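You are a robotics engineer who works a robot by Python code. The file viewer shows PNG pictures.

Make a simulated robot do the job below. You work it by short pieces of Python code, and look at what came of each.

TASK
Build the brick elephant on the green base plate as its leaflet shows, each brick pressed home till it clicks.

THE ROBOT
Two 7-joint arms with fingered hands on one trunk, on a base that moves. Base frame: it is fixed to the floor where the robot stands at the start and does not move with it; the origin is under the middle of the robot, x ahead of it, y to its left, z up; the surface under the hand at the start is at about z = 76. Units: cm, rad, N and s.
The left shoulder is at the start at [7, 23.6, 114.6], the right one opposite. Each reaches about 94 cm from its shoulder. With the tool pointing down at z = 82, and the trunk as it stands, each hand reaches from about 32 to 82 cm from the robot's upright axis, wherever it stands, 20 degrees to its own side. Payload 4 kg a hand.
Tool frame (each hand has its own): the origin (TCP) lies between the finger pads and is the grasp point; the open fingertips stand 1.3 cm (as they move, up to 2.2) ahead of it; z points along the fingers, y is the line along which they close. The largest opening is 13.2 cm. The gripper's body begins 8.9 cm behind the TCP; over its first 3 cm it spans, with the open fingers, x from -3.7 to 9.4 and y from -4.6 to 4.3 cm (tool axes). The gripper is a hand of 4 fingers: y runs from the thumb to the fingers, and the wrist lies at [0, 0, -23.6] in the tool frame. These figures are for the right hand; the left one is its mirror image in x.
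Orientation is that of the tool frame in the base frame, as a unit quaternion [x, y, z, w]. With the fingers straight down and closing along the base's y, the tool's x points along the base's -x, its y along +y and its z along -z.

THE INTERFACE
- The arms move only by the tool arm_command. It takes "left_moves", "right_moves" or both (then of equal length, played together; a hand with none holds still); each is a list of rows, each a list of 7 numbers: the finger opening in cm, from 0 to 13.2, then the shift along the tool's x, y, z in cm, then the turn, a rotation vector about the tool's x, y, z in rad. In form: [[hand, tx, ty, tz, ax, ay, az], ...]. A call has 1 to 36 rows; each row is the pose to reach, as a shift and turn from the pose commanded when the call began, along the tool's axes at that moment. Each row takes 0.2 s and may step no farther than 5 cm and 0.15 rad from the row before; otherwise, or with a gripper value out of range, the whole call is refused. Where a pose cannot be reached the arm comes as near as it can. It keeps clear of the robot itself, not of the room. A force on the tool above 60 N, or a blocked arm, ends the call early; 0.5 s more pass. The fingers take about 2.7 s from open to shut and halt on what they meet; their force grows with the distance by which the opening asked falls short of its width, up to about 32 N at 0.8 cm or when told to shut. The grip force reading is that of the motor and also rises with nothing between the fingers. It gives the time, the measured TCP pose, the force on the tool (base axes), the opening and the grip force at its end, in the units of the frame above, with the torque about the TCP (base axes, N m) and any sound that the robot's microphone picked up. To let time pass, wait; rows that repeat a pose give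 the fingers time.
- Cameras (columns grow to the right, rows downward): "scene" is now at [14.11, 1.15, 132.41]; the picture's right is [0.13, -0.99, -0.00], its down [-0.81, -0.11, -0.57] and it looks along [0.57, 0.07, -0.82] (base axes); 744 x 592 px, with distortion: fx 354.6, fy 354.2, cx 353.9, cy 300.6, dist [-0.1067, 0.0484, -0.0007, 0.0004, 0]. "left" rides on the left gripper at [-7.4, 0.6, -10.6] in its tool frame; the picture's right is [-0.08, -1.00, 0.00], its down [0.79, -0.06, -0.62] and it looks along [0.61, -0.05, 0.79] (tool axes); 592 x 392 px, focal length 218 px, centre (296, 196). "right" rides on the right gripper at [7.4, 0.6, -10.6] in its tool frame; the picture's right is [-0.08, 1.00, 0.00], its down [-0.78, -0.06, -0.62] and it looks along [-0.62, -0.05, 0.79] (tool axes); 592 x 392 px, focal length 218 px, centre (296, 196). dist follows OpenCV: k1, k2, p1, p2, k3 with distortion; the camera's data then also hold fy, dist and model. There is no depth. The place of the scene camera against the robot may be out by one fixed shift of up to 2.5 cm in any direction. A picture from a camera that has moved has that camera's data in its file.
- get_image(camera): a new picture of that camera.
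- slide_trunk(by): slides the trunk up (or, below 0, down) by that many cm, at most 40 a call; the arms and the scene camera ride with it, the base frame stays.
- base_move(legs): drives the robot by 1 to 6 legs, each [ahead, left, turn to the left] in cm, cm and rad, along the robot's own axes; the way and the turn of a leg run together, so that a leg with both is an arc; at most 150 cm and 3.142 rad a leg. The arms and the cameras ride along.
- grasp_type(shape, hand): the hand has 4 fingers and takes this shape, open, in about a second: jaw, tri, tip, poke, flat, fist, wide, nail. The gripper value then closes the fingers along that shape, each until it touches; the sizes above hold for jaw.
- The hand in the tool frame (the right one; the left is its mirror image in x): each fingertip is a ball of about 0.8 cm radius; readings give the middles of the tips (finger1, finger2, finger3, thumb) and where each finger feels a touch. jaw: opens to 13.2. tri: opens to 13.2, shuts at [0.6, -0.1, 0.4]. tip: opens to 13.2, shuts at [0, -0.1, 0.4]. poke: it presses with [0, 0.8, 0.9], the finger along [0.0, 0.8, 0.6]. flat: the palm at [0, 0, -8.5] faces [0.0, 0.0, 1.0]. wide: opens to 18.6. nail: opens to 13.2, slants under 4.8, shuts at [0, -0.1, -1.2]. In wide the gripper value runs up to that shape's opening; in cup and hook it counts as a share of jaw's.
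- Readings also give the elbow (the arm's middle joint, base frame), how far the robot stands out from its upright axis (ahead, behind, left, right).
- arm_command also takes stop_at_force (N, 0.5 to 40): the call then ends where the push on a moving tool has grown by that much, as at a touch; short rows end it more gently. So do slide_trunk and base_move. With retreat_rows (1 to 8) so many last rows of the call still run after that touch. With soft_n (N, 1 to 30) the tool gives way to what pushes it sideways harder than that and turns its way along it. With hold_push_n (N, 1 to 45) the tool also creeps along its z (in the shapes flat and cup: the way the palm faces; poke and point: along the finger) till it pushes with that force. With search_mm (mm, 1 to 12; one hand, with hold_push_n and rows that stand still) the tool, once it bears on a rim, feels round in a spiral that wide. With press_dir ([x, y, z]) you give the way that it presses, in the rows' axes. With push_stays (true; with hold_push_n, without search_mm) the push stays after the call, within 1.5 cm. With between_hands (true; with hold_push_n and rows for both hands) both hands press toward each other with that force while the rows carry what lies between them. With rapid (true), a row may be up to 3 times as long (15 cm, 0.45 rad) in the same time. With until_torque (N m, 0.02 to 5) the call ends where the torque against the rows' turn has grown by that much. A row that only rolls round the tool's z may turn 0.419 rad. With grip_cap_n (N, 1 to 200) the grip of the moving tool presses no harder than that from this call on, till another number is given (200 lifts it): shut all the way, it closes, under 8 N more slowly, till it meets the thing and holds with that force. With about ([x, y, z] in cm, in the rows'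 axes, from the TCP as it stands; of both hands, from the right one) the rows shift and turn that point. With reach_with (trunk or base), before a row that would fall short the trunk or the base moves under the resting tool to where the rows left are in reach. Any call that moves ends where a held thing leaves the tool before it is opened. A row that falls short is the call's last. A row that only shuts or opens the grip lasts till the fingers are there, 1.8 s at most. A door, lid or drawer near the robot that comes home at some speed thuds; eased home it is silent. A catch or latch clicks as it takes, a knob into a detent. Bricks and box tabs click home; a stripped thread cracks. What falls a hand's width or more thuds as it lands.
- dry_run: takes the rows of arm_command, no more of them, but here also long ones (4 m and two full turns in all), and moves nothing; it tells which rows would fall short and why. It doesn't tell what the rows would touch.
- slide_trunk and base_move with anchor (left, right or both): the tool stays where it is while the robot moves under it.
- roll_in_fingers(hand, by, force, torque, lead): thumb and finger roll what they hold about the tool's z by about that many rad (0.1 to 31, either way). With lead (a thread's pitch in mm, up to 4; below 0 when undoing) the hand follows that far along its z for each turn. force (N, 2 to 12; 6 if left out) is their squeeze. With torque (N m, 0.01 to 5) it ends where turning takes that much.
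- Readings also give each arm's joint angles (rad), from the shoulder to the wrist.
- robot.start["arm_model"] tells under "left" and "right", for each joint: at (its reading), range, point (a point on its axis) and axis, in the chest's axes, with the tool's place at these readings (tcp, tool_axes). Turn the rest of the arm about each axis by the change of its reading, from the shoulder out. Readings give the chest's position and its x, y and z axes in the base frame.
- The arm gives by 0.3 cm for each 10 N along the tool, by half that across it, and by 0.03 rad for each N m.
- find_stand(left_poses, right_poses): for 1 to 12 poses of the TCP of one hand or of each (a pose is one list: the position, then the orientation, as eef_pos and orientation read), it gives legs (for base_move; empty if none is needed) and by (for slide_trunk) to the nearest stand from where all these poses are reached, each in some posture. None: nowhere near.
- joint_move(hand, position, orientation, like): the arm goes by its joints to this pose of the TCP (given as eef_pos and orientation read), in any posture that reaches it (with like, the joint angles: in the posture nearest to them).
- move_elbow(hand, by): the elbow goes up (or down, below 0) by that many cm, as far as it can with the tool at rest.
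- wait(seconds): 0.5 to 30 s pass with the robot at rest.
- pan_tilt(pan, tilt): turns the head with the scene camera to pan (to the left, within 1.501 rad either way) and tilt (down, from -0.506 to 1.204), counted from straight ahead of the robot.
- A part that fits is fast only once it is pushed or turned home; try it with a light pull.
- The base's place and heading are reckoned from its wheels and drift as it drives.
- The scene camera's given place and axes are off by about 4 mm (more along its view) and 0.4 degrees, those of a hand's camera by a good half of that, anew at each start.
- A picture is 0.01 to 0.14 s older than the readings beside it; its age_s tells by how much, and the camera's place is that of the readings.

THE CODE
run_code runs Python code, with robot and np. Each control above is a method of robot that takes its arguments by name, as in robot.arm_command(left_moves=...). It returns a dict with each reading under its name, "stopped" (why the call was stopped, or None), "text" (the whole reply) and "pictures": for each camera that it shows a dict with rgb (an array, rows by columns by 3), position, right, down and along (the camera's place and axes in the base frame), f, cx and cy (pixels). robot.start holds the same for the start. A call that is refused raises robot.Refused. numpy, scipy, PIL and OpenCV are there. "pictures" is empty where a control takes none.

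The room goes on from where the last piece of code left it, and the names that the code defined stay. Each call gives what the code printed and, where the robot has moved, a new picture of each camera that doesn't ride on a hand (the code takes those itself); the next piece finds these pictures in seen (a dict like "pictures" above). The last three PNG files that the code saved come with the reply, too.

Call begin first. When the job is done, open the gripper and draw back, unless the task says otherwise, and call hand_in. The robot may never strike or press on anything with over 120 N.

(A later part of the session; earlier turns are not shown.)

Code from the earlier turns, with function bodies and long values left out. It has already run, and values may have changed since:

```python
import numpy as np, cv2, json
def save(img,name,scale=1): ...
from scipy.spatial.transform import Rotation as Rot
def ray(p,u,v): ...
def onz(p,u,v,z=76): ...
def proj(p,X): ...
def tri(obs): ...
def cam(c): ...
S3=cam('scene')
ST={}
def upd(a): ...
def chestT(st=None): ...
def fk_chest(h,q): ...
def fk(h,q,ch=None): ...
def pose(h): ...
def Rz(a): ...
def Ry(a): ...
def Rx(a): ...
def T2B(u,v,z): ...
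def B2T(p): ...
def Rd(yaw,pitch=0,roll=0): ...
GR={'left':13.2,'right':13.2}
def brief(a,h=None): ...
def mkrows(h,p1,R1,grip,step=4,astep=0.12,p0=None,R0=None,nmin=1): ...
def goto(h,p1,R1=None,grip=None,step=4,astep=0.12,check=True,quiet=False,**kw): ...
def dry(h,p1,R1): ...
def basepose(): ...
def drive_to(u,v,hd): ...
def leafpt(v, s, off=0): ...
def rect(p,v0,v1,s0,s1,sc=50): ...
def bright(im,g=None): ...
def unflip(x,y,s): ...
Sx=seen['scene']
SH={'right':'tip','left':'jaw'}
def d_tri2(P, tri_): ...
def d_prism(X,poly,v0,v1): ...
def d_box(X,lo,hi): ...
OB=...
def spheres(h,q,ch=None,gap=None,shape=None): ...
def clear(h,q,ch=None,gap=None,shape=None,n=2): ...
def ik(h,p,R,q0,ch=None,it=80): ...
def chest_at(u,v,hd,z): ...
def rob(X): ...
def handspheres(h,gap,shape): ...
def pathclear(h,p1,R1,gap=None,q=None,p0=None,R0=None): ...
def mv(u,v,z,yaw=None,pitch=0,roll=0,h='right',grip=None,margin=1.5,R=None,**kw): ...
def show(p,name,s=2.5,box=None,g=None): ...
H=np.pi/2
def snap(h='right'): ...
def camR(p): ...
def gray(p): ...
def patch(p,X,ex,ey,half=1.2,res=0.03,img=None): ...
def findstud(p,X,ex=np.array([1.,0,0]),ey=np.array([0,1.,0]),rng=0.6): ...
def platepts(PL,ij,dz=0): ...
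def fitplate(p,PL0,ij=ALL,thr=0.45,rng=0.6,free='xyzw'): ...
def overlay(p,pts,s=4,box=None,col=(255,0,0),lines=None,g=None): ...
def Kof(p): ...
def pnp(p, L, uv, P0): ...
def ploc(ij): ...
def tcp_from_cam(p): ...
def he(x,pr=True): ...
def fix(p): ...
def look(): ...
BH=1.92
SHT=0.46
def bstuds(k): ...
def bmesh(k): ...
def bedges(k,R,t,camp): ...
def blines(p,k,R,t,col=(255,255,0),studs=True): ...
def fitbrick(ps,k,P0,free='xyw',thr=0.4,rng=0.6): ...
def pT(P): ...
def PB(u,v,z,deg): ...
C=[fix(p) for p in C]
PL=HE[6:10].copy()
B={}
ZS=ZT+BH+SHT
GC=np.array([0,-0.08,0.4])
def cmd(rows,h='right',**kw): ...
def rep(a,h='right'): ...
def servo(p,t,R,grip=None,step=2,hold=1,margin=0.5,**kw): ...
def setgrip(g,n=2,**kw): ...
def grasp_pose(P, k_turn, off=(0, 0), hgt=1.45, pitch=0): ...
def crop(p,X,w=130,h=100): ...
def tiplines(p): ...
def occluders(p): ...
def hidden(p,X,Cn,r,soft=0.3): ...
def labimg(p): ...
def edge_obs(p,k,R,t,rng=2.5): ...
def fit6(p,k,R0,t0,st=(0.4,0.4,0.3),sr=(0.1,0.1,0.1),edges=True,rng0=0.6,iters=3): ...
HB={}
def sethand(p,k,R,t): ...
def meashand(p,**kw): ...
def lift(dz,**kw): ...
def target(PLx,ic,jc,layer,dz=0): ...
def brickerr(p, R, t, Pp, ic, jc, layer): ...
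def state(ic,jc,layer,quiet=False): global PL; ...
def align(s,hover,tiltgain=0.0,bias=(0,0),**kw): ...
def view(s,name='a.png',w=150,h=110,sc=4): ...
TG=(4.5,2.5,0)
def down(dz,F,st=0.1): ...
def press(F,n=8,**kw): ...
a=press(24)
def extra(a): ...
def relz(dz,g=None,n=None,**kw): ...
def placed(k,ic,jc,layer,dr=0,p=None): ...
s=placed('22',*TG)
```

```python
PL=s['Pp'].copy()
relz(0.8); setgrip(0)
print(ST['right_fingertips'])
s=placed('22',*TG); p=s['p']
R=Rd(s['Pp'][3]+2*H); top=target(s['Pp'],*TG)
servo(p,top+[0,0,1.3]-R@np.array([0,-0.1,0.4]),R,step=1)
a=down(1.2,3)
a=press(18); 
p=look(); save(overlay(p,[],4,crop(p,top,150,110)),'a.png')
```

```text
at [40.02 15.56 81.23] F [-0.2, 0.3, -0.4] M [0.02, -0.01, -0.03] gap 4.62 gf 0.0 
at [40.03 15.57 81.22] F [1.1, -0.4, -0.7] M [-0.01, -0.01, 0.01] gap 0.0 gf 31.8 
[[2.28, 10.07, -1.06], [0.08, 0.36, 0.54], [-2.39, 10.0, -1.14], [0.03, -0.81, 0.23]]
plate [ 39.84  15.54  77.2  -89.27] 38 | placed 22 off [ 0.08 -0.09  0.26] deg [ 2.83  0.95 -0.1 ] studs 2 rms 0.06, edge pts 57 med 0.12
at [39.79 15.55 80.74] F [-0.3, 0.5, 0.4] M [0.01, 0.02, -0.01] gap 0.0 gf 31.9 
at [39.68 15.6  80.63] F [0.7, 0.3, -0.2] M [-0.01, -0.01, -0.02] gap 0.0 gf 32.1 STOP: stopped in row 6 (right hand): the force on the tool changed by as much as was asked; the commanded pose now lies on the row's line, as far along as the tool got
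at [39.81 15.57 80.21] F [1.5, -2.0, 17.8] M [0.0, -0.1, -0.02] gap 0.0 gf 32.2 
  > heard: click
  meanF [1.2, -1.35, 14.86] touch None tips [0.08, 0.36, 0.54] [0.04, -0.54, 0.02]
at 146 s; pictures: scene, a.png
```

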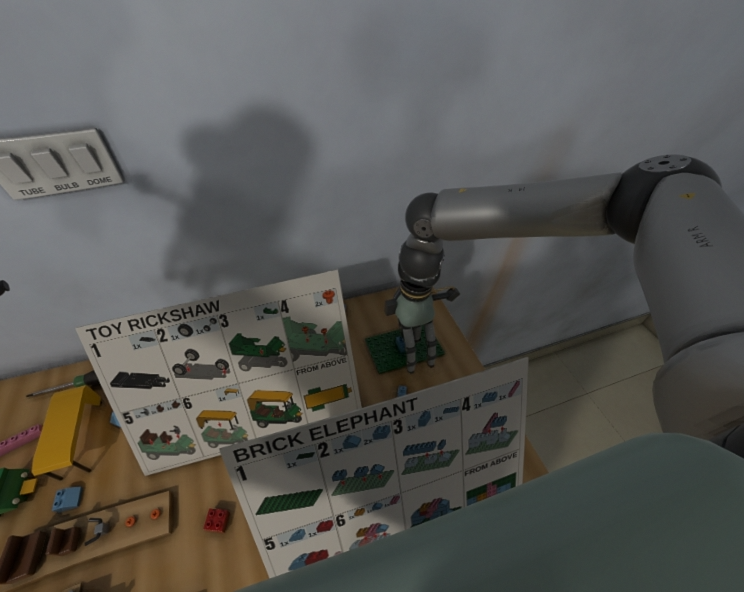

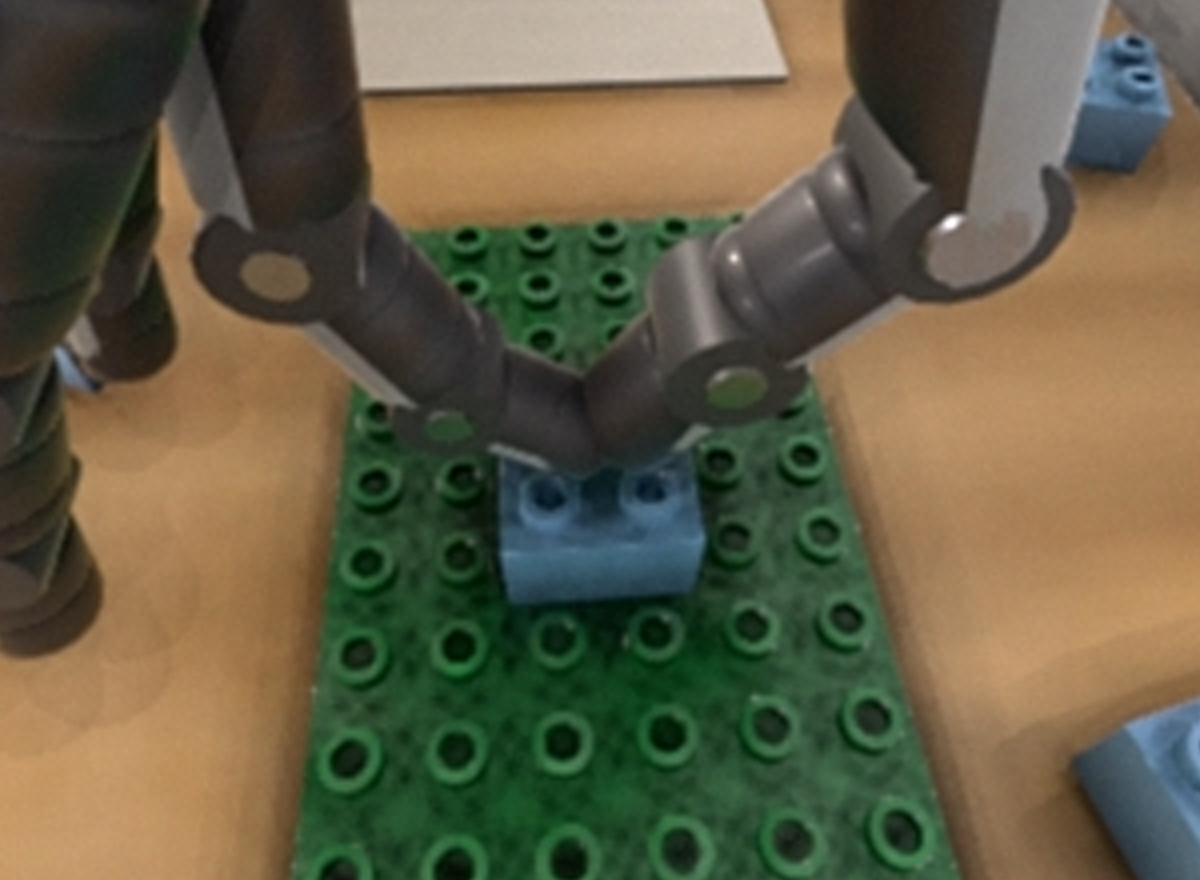

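```python
relz(0.8,n=3); relz(1.2); setgrip(5)
s=placed('22',*TG); PL=s['Pp'].copy(); im1=view(s,None,110,80)
mv(47,19,86,H)
p=look(); show(p,'a.png',2.5); PW=p
B['b22b'],c,e=fitbrick(p,'22',PB(53.6,26.9,ZS,-20),'xyzw'); print(pT(B['b22b']),c,e)
B['org'],c,e=fitbrick(p,'22',PB(51.7,35.4,ZS,12),'xyzw'); print(pT(B['org']),c,e)
save(overlay(p,[],5,(250,40,480,220),lines=blines(p,'22',Rz(B['b22b'][3]),B['b22b'][:3])+blines(p,'22',Rz(B['org'][3]),B['org'][:3])),'b.png')
```

```text
at [39.77 15.56 80.25] F [0.0, -0.3, 2.2] M [0.02, -0.04, -0.01] gap 0.0 gf 32.1 
at [39.83 15.52 81.46] F [0.1, -0.1, 0.1] M [-0.01, 0.02, 0.01] gap 0.0 gf 31.7 
at [39.85 15.52 81.45] F [-0.4, 0.6, 0.3] M [-0.02, 0.03, 0.0] gap 4.96 gf 0.1 
plate [ 39.71  15.61  77.22 -89.33] 48 | placed 22 off [ 0.06 -0.01  0.08] deg [-0.05  0.82  0.05] studs 4 rms 0.15, edge pts 86 med 0.15
at [46.95 19.05 86.04] err 0.08 0.008 F [0.0, 0.5, 0.0] gap 4.96 gf 0.0 clr (6.1, 'rickcard', 'hand') q [ 1.64  0.57 -1.95  1.41 -1.23  0.11 -0.72]
too few studs 1
[ 53.6   26.9   78.46 -20.  ] 1 9
[51.76 35.13 78.88 15.57] 4 0.08
at 151 s; pictures: scene, a.png, b.png
```

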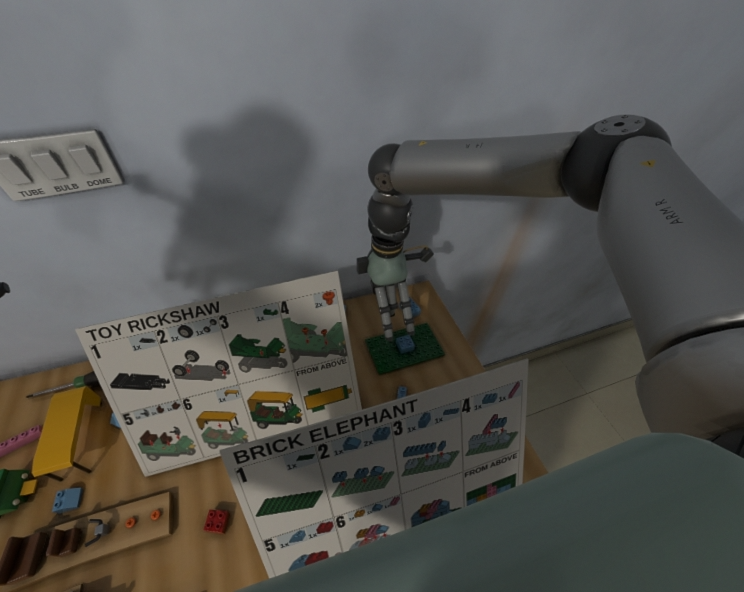

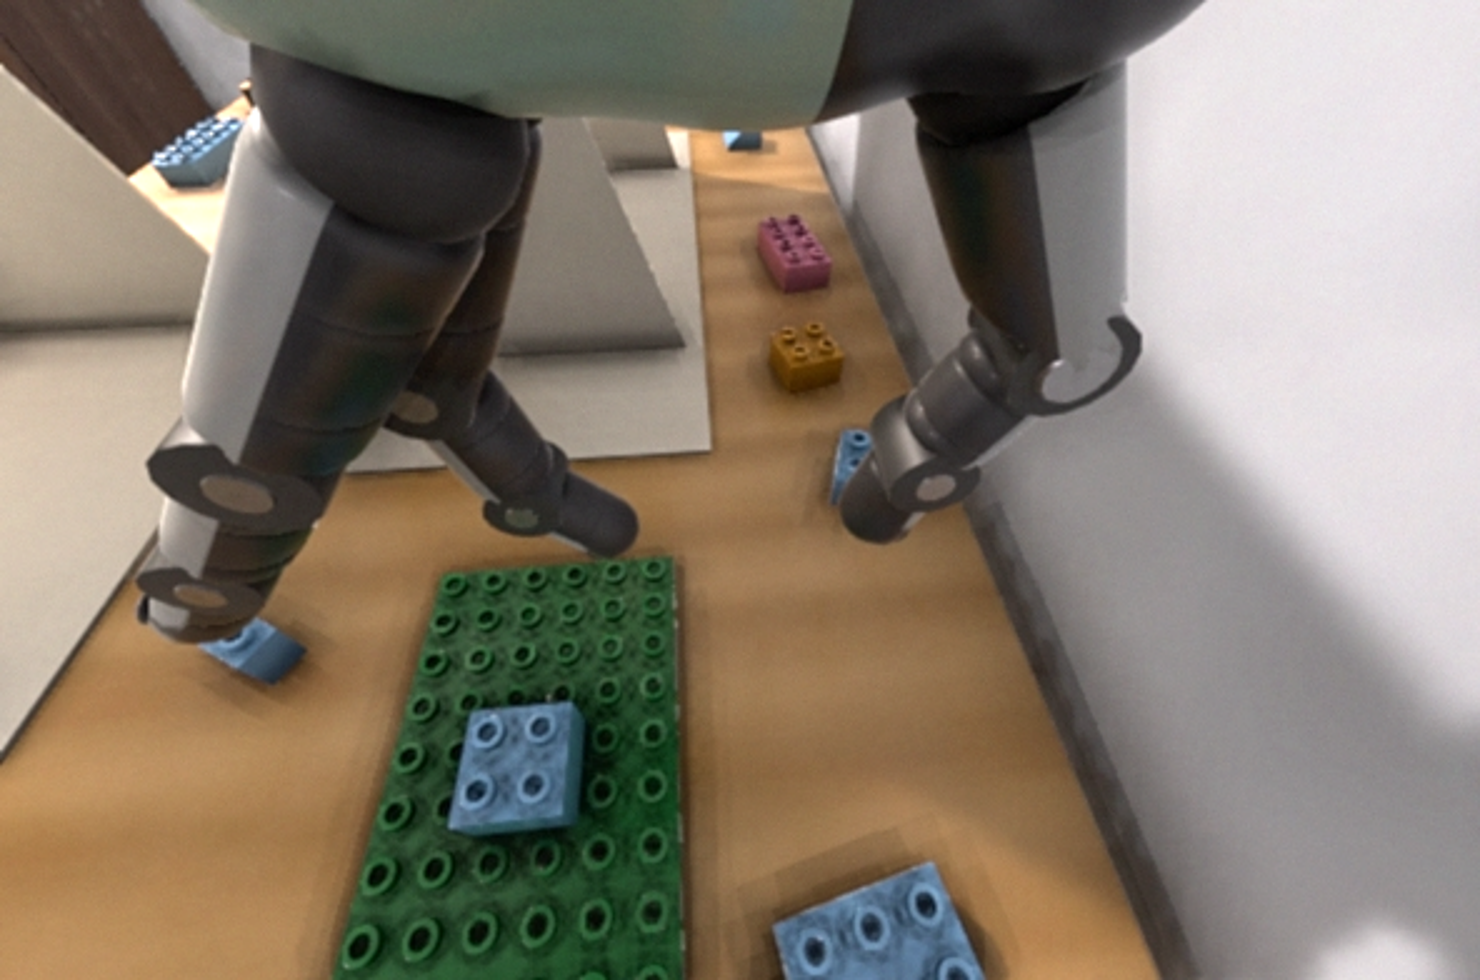

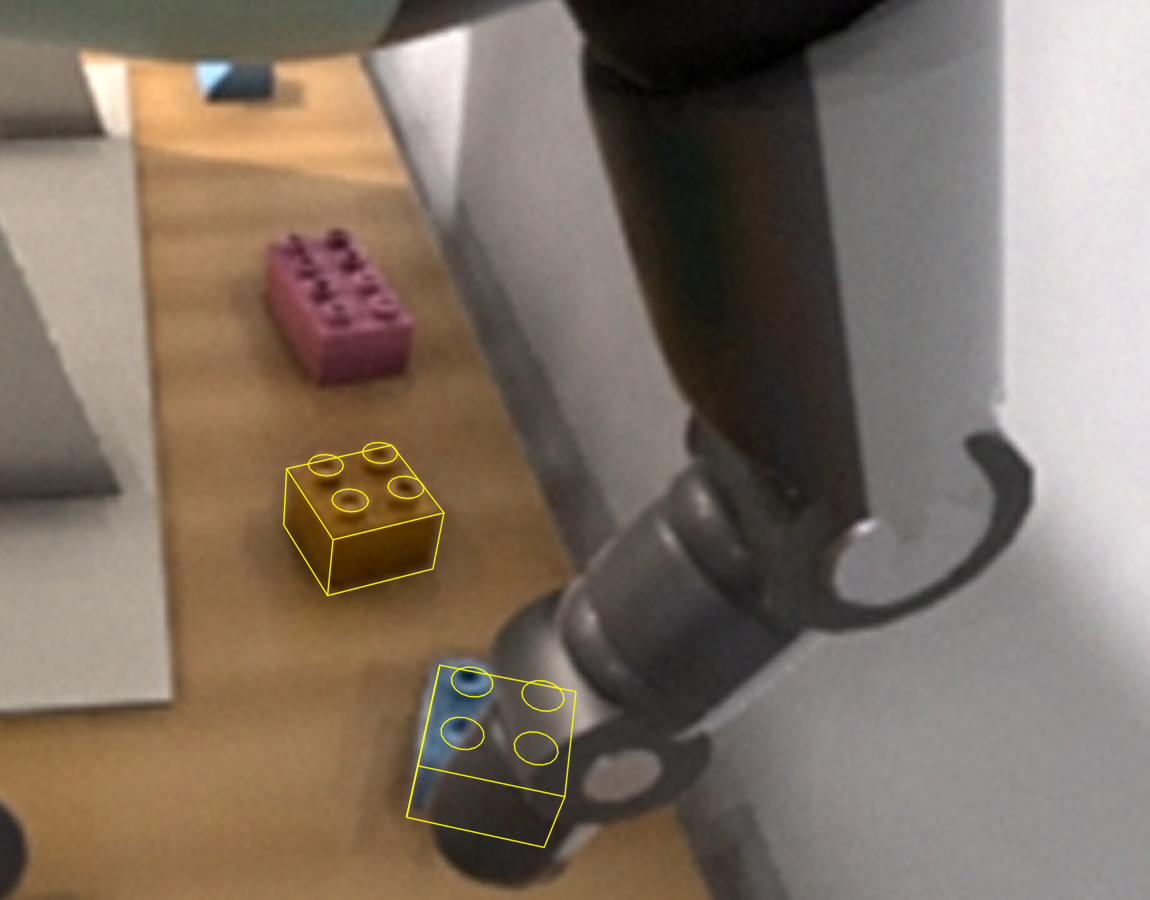

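```python
for xy,z in [((857,907),0),((867,978),0),((876,906),8),((887,978),8),((876,906),10)]: print('skirt',z,B2T(onz(C[0],*unflip(*xy,2.5),z)))
Sn=seen['scene']
X,e=tri([(Sn,124,183),(Sx,184,143),(S3,283/1.6,331/1.6)]); print('switch BR',B2T(X),e)
X,e=tri([(Sn,99,130),(Sx,174,105),(S3,261/1.6,274/1.6)]); print('switch TR',B2T(X),e)
def ontool(p,xy,x0):
    o,d=ray(p,*unflip(*xy,2.5)); o=p['tR'].T@(o-p['tp']); d=p['tR'].T@d; return o+d*(x0-o[0])/d[0]
for n,xy in dict(kn_out=(1141,340),kn_c=(1078,365),dip_out=(980,480),dip_c=(935,488)).items(): print(n,ontool(PW,xy,1.0),ontool(PW,xy,0.0))
for n,xy in dict(fkn_c=(412,405),fdip=(520,515),fdip_out=(483,515)).items(): print(n,ontool(PW,xy,0.8))
print(PW['tips'])
save(bright(C[0]['rgb'][::-1,::-1][300:392,300:520]),'a.png',6)
```

```text
skirt 0 [ 58.28 -23.17   0.  ]
skirt 0 [ 58.47 -32.32   0.  ]
skirt 8 [ 59.69 -20.76   8.  ]
skirt 8 [ 59.88 -29.34   8.  ]
skirt 10 [ 59.27 -20.13  10.  ]
switch BR [ 59.04  59.51 116.36] [[-0.4, -0.1], [0.1, 0.8], [0.0, -0.6]]
switch TR [ 59.94  59.18 124.2 ] [[2.1, -0.1], [-1.6, -1.1], [0.3, 1.0]]
kn_out [ 1.   -6.41 -5.18] [ 0.   -7.44 -4.37]
kn_c [ 1.   -5.58 -4.73] [ 0.   -6.5  -3.86]
dip_out [ 1.   -4.96 -1.73] [ 0.   -5.78 -0.41]
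dip_c [ 1.   -4.05 -1.55] [ 0.   -4.74 -0.21]
fkn_c [ 0.8   5.47 -4.5 ]
fdip [ 0.8   4.74 -1.3 ]
fdip_out [ 0.8   5.48 -1.38]
[[ 2.32 10.22 -1.29]
 [-0.02  3.33  0.52]
 [-2.33 10.22 -1.22]
 [ 0.02 -3.41  0.45]]
at 151 s; pictures: a.png
```

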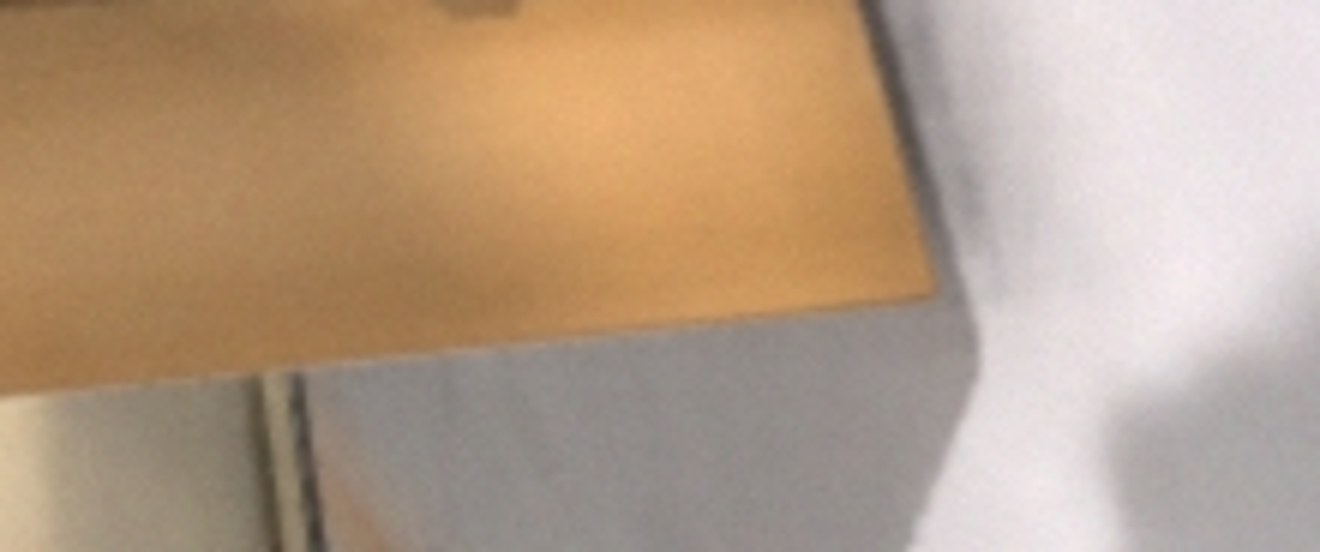

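```python
OB['wall']=lambda X:59.3-X[:,0]
OB['switch']=lambda X:d_box(X,[57.3,57,114],[62,82,126])
def handspheres(h,gap,shape):
    sx=1 if h=='right' else -1; g=max(gap,0)/2+0.85; S=[]
    def finger(x,y,sgn,zt=0.45,r=0.85):
        ky=max(abs(y)*0.38+4.3,0) if abs(y)<9 else 7.3
        kn=np.array([x,sgn*ky,-4.6]); b=np.array([x,sgn*3.3,-9]); t=np.array([x,y,zt])
        for s in(0,.33,.66): S.append((*(t+(kn-t)*s),r+(0.15 if s else 0)))
        for s in(0,.5): S.append((*(kn+(b-kn)*s),1.1))
    finger(0,-g,-1,r=0.95); finger(0,g,1)
    for x in(2.3,-2.3):
        spare= shape in('tip','nail') or (shape=='tri' and x<0)
        if spare: finger(sx*x,10.2,1,-1.1)
        else: finger(sx*x,g,1)
    S+= [(0,0,-11.5,4.7),(sx*7.7,0.6,-11,2.0),(sx*5,0.6,-12,1.5),(0,0,-16,3.3),(0,0,-19,3.6),(-4.4*sx,0,-11.5,1.9),(-4.4*sx,0,-13,1.9)]
    return np.array(S)
def shape(s_,h='right'):
    a=upd(robot.grasp_type(shape=s_,hand=h)); SH[h]=s_; GR[h]=13.2; return a
mv(45,16,87,H)
shape('jaw'); setgrip(4.8)
mv(47,17,85,np.radians(-20),0.15)
P0=PB(53.5,27.1,ZS,-20); t,R=grasp_pose(P0,0,hgt=1.55,pitch=0.15)
print(pathclear('right',t,R,4.8)[:2])
u,v,z=B2T(t); mv(u-1.5,v,82,R=R,margin=1)
p=look(); P,c,e=fitbrick(p,'22',P0,'xyzw'); print(pT(P),c,e)
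save(overlay(p,[],4,(110,60,480,330),lines=blines(p,'22',Rz(P[3]),P[:3])+tiplines(p)),'a.png')
```

```text
at [44.8  16.06 86.86] err 0.25 0.006 F [-0.4, 0.2, 0.3] gap 4.96 gf 0.1 clr (6.7, 'rickcard', 'hand') q [ 1.67  0.67 -1.95  1.5  -1.25  0.1  -0.74]
at [44.78 16.05 86.87] F [-0.3, -0.2, -0.5] M [0.04, -0.01, 0.0] gap 4.81 gf 0.1 
at [47.15 16.91 85.02] err 0.18 0.004 F [0.2, 0.3, 0.5] gap 4.81 gf 0.1 clr (6.4, 'rickcard', 'hand') q [ 1.48  0.69 -1.71  1.52 -1.31 -0.2   1.17]
((1.3, 'wall', 'hand', 1.0), 0.0)
at [51.83 27.26 81.93] err 0.17 0.004 F [0.4, -0.6, -0.1] gap 4.81 gf 0.0 clr (2.6, 'rickcard', 'hand') q [ 1.43  0.35 -1.72  1.16 -1.28 -0.19  1.16]
[ 53.53  27.21  78.54 -17.57] 4 0.05
at 159 s; pictures: scene, a.png
```

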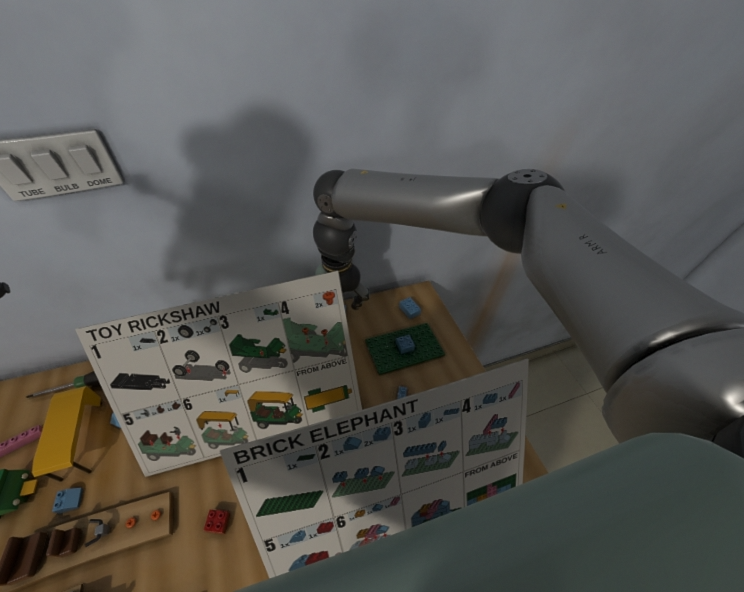

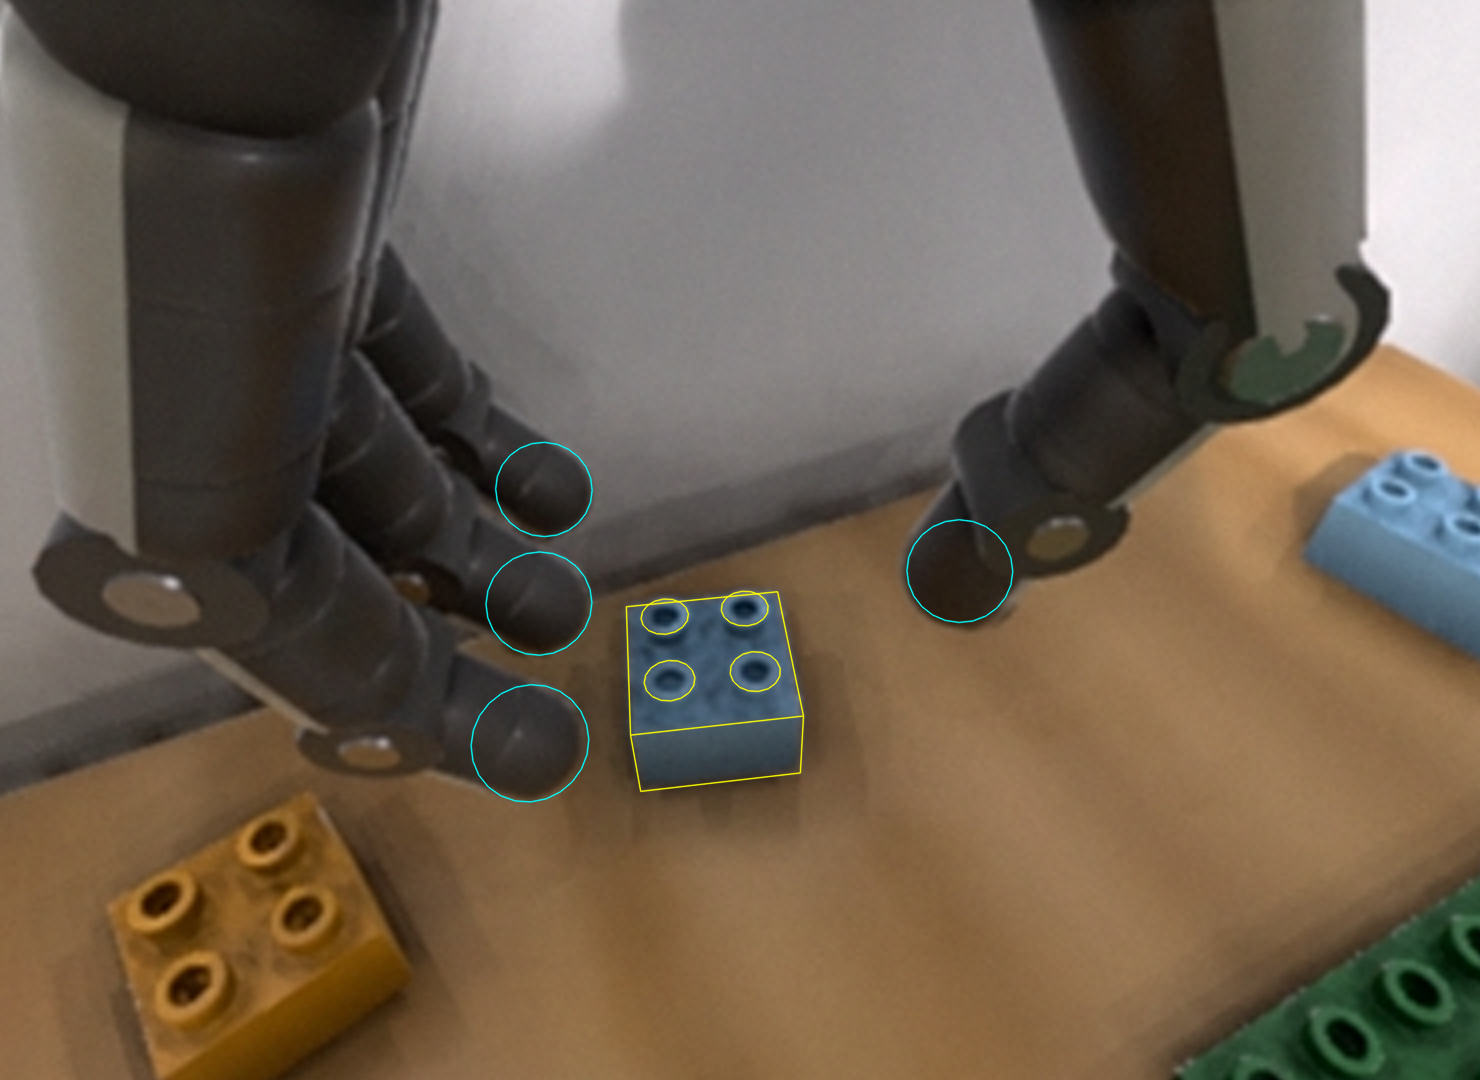

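```python
def grasp_at(k,P,kt,off=(0,0),hgt=1.5,pitch=0,og=None,p=None,margin=0.5,dirn=None,refit='xyzw'):
    t,R=grasp_pose(P,kt,off,hgt,pitch)
    a=servo(p,t+[0,0,1.6],R,grip=og,step=1,stop_at_force=3,margin=margin)
    if a['stopped']: raise RuntimeError('touch')
    p=look(); Rb,tb,info=fit6(p,k,Rz(P[3]),P[:3],st=(.4,.4,.1),sr=(.005,.005,.1))
    P=np.r_[tb,P[3]+Rot.from_matrix(Rb@Rz(P[3]).T).as_rotvec()[2]]; print('brick',pT(P),info)
    t,R=grasp_pose(P,kt,off,hgt,pitch)
    a=servo(p,t,R,step=0.6,stop_at_force=3,margin=margin)
    if a['stopped']: raise RuntimeError('touch')
    p=look(); Rb,tb,info=fit6(p,k,Rz(P[3]),P[:3],st=(.4,.4,.1),sr=(.005,.005,.1))
    sethand(p,k,Rb,tb); HB['dir']=dirn
    print('pinch point in brick frame',Rb.T@(p['tp']+p['tR']@GC-tb)+[0,0,SHT+BH],info)
    return p,Rb,tb
def close(**kw):
    a=setgrip(0,2,**kw); print('  touch',a.get('right_touch'),'tips',a['right_fingertips']); return a
def handview(name='a.png',**kw):
    p=look(); R,t=meashand(p,**kw); im=overlay(p,[],5,crop(p,t,120,85),lines=blines(p,HB['k'],R,t))
    print('  tilt of brick deg',np.degrees(np.arccos(min(1,R[2,2]))).round(1))
    if name: save(im,name)
    return im
p,Rb,tb=grasp_at('22',P,0,hgt=1.55,pitch=0.13,og=4.4,p=p)
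close()
im1=handview(None)
lift(2.0)
im2=handview(None); save(np.vstack([im1,im2]),'a.png')
```

```text
at [53.72 27.47 79.7 ] F [0.1, 0.4, -0.6] M [0.01, 0.0, -0.04] gap 4.32 gf 0.1 
brick [ 53.63  27.15  78.46 -17.46] studs 4 rms 0.16, edge pts 70 med 0.23
at [53.69 27.41 77.87] F [0.4, 0.1, -0.7] M [-0.04, 0.0, -0.03] gap 4.32 gf 0.1 
pinch point in brick frame [-0.    0.05  1.51] studs 4 rms 0.11, edge pts 67 med 0.23
at [53.73 27.4  78.05] F [-0.5, 0.1, 0.9] M [-0.02, 0.02, 0.0] gap 2.09 gf 0.0 
  touch [[1.7, 1.49, 0.59], None, [-1.6, 1.27, 0.3], [0.02, -1.6, 0.34]] tips [[2.3, 1.5, 0.64], [-0.02, 2.31, 0.5], [-2.33, 1.05, 0.56], [-0.02, -2.54, 0.38]]
in hand [-0.1  -0.   -0.39] moved [0.01 0.13 0.07] turned deg [-0.06 -1.28 -1.38] studs 4 rms 0.18, edge pts 52 med 0.25
  tilt of brick deg 1.7
at [53.56 27.4  79.99] F [0.4, 1.3, -0.4] M [0.01, 0.01, -0.01] gap 1.34 gf 31.5 
in hand [-0.34  0.21 -0.45] moved [-0.24  0.21 -0.06] turned deg [ 0.63 -2.02  0.56] studs 0 rms -1.00, edge pts 6 med 0.05
  tilt of brick deg 3.7
at 165 s; pictures: scene, a.png
```

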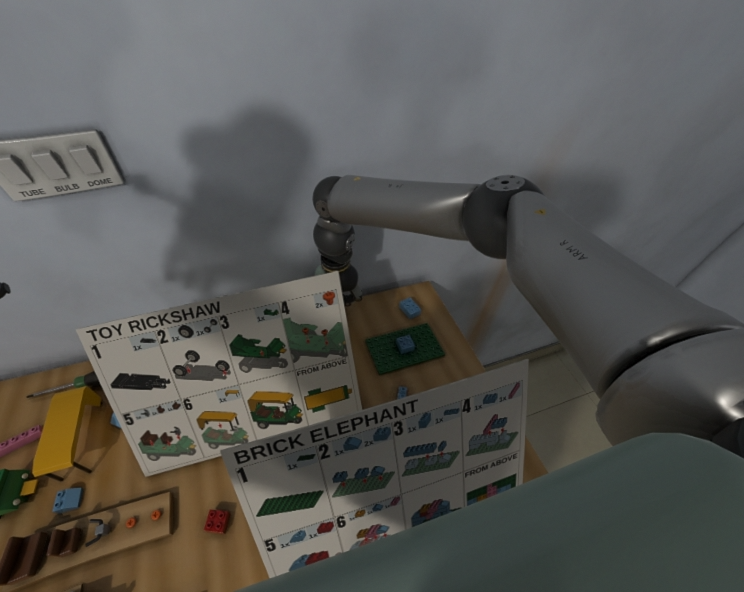

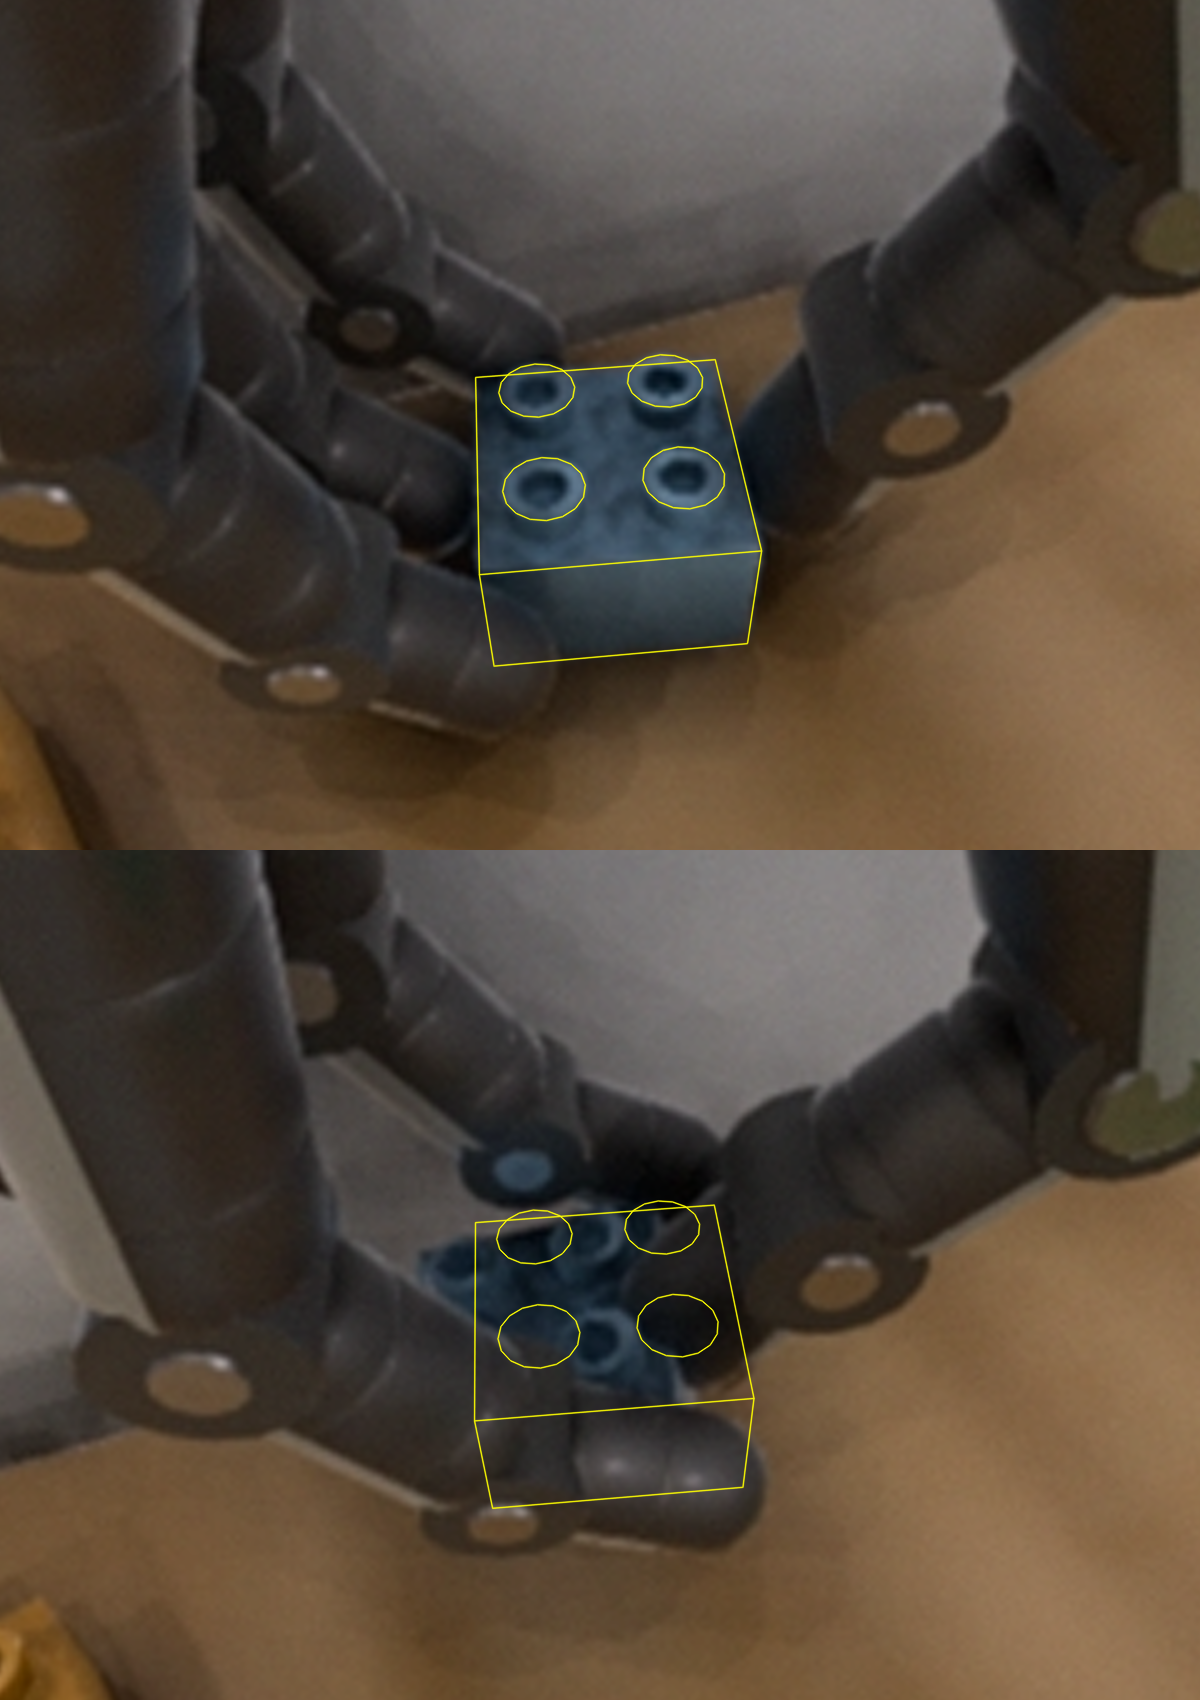

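```python
a=upd(robot.wait(seconds=0.5)); rep(a); print(a.get('right_touch'),a['right_fingertips'],a.get('right_mean force'))
p=look(); im=overlay(p,[],7,(200,130,400,290),lines=tiplines(p),g=2.6); save(im,'a.png')
save(overlay(p,[],2.5),'b.png')
```

```text
at [53.57 27.39 79.98] F [1.0, 0.1, -0.6] M [-0.03, 0.03, 0.01] gap 1.21 gf 32.2 
[[1.56, -0.28, -0.14], [-0.04, 2.4, 0.66], [-1.57, -0.5, -0.14], [0.08, -0.63, -0.01]] [[2.34, -0.54, 0.05], [0.05, 2.85, 0.67], [-2.28, -0.8, 0.01], [0.05, -0.92, -0.07]] [-0.15, -0.36, -0.16]
at 165 s; pictures: scene, a.png, b.png
```

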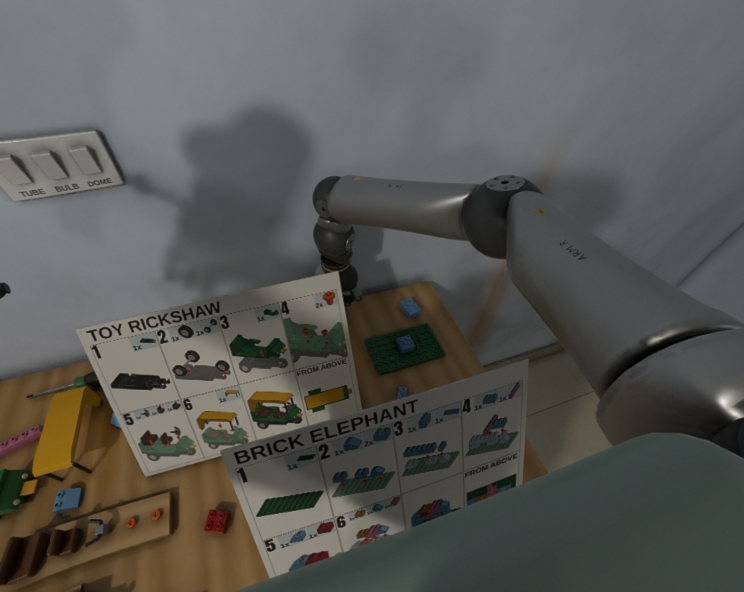

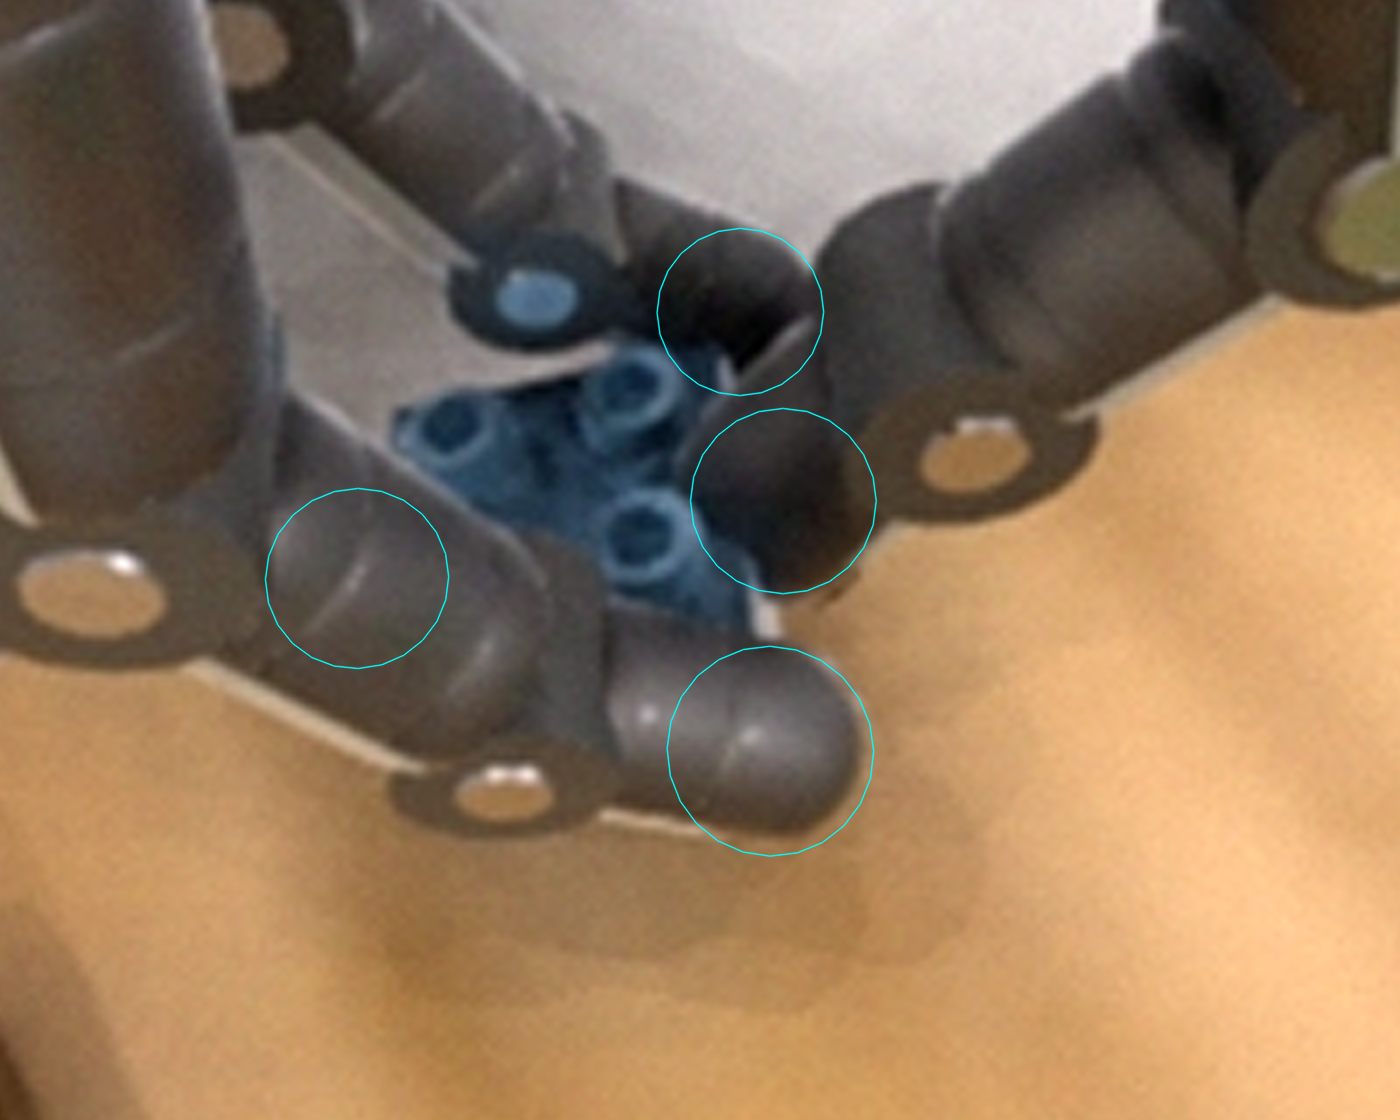

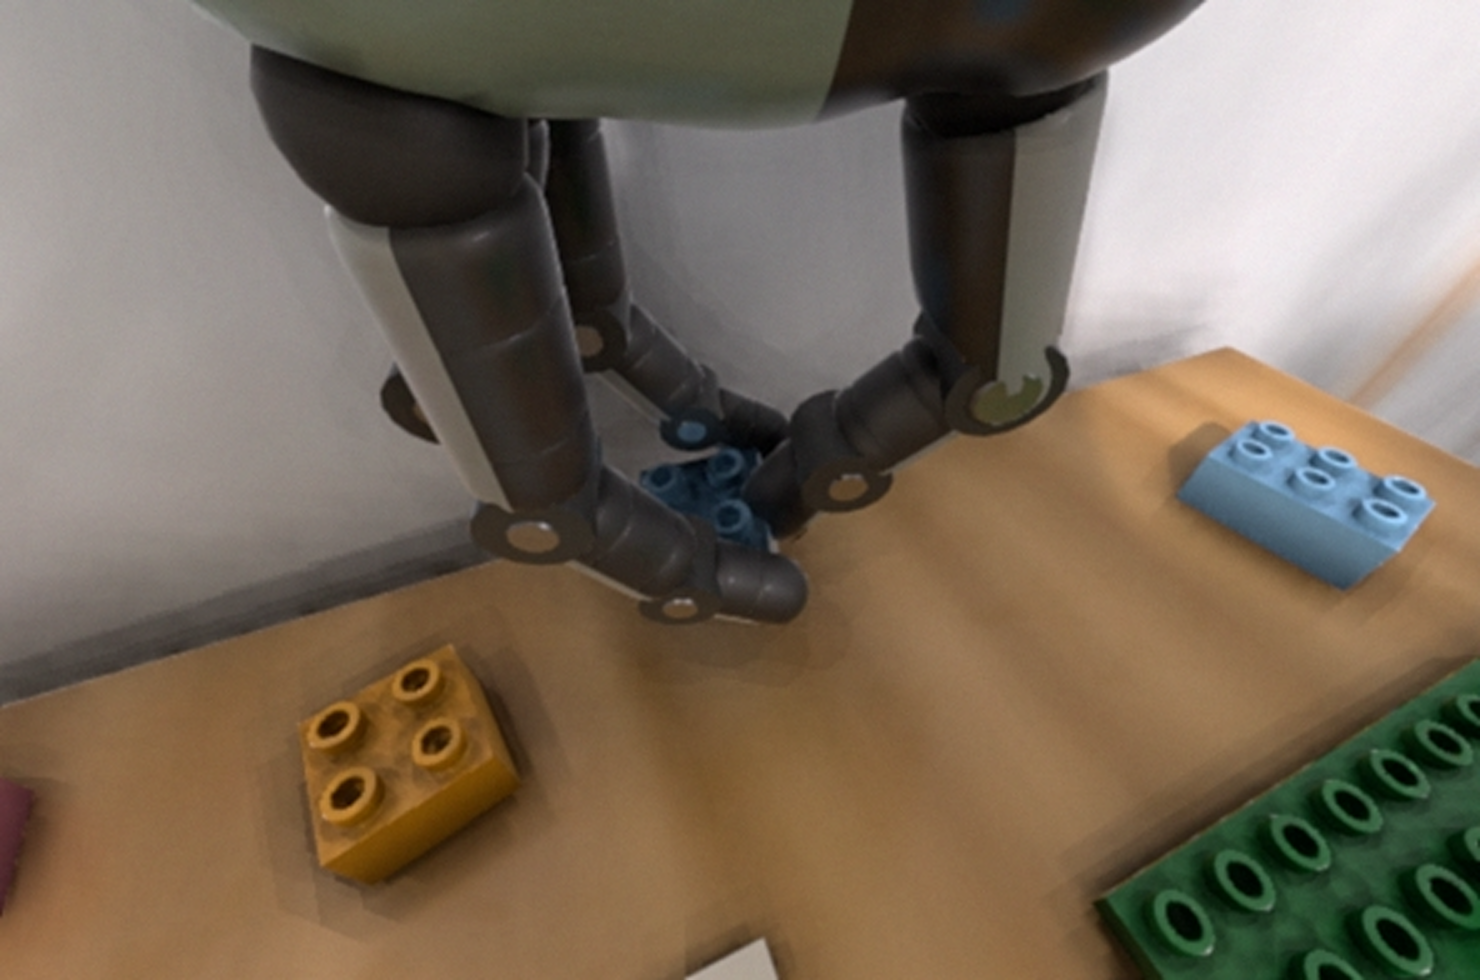

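```python
mv(50.5,19,80,0,0.13,step=2)
a=down(2.4,2.5,0.15)
p=look(); im1=overlay(p,[],5,(180,120,420,300),g=2.2)
save(im1,'a.png'); print(ST.get('right_touch'),ST['right_fingertips'])
```

```text
at [50.62 18.83 80.  ] err 0.20 0.003 F [0.2, -0.1, 0.4] gap 0.99 gf 32.3 clr (1.6, 'wall', 'hand') q [ 1.43  0.56 -1.8   1.28 -1.14 -0.11  0.72]
at [50.57 19.01 78.08] F [0.1, 0.5, 1.1] M [0.02, 0.03, -0.03] gap 0.93 gf 32.1 STOP: stopped in row 15 (right hand): the force on the tool changed by as much as was asked; the commanded pose now lies on the row's line, as far along as the tool got
[[1.64, -0.1, 0.08], [0.03, 2.34, 0.49], [-1.63, -0.25, 0.03], [0.0, -0.82, 0.15]] [[2.27, -0.37, 0.29], [0.03, 2.71, 0.65], [-2.28, -0.61, 0.29], [0.04, -1.06, 0.09]]
at 170 s; pictures: scene, a.png
```

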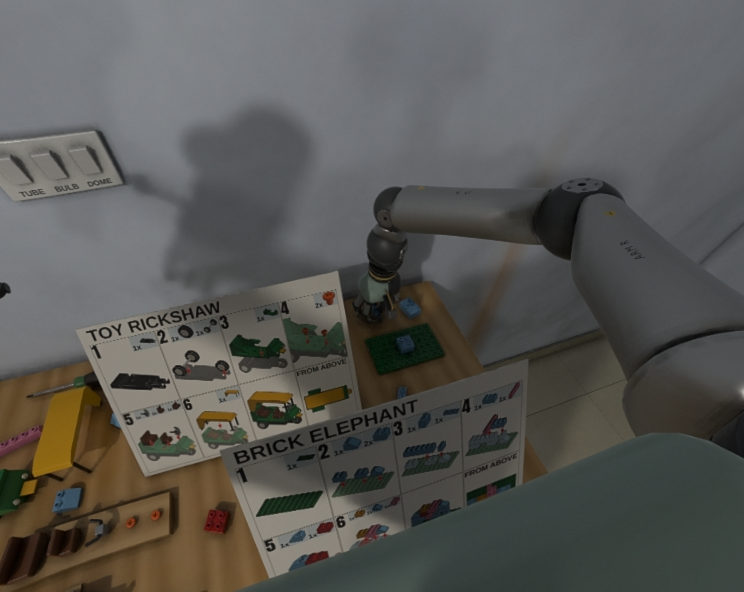

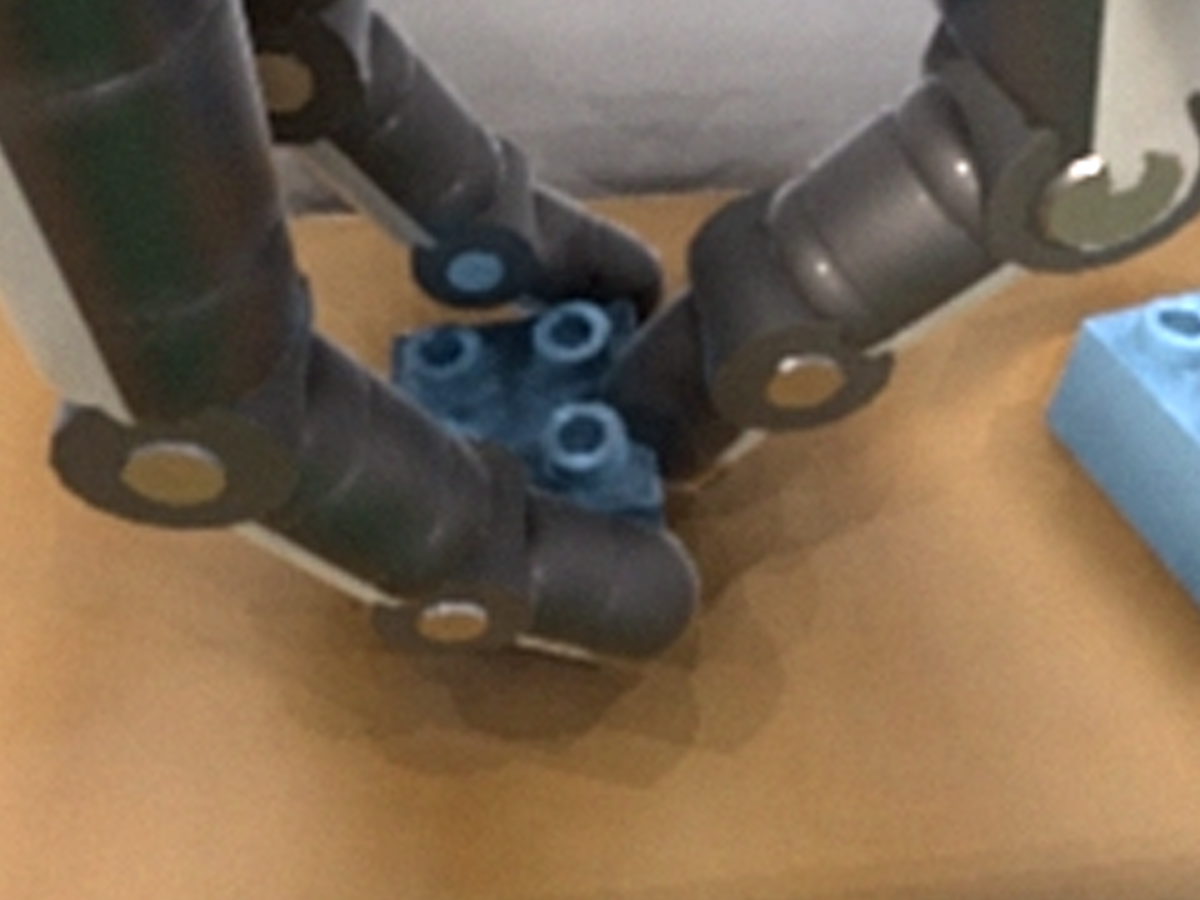

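```python
a=cmd([[g,0,0,0,0,0,0] for g in (2,3,4,5,6.5,7,7)]); rep(a); print(a.get('right_touch'),a['right_fingertips'])
p=look(); im1=overlay(p,[],4,(150,120,450,300))
if not a.get('right_touch') or all(x is None for x in a['right_touch']):
    lift(4); p=look(); im2=overlay(p,[],4,(150,120,450,300)); save(np.vstack([im1,im2]),'a.png')
else: save(im1,'a.png')
```

```text
at [50.57 19.   78.07] F [0.3, -0.3, 0.3] M [-0.01, -0.01, 0.0] gap 6.84 gf 0.0 
None [[2.29, 4.26, 0.45], [-0.02, 4.27, 0.42], [-2.24, 4.31, 0.52], [0.04, -4.43, 0.29]]
at [50.55 19.02 82.06] F [-0.6, 0.7, 0.5] M [0.0, -0.01, 0.02] gap 6.85 gf 0.2
at 176 s; pictures: scene, a.png
```

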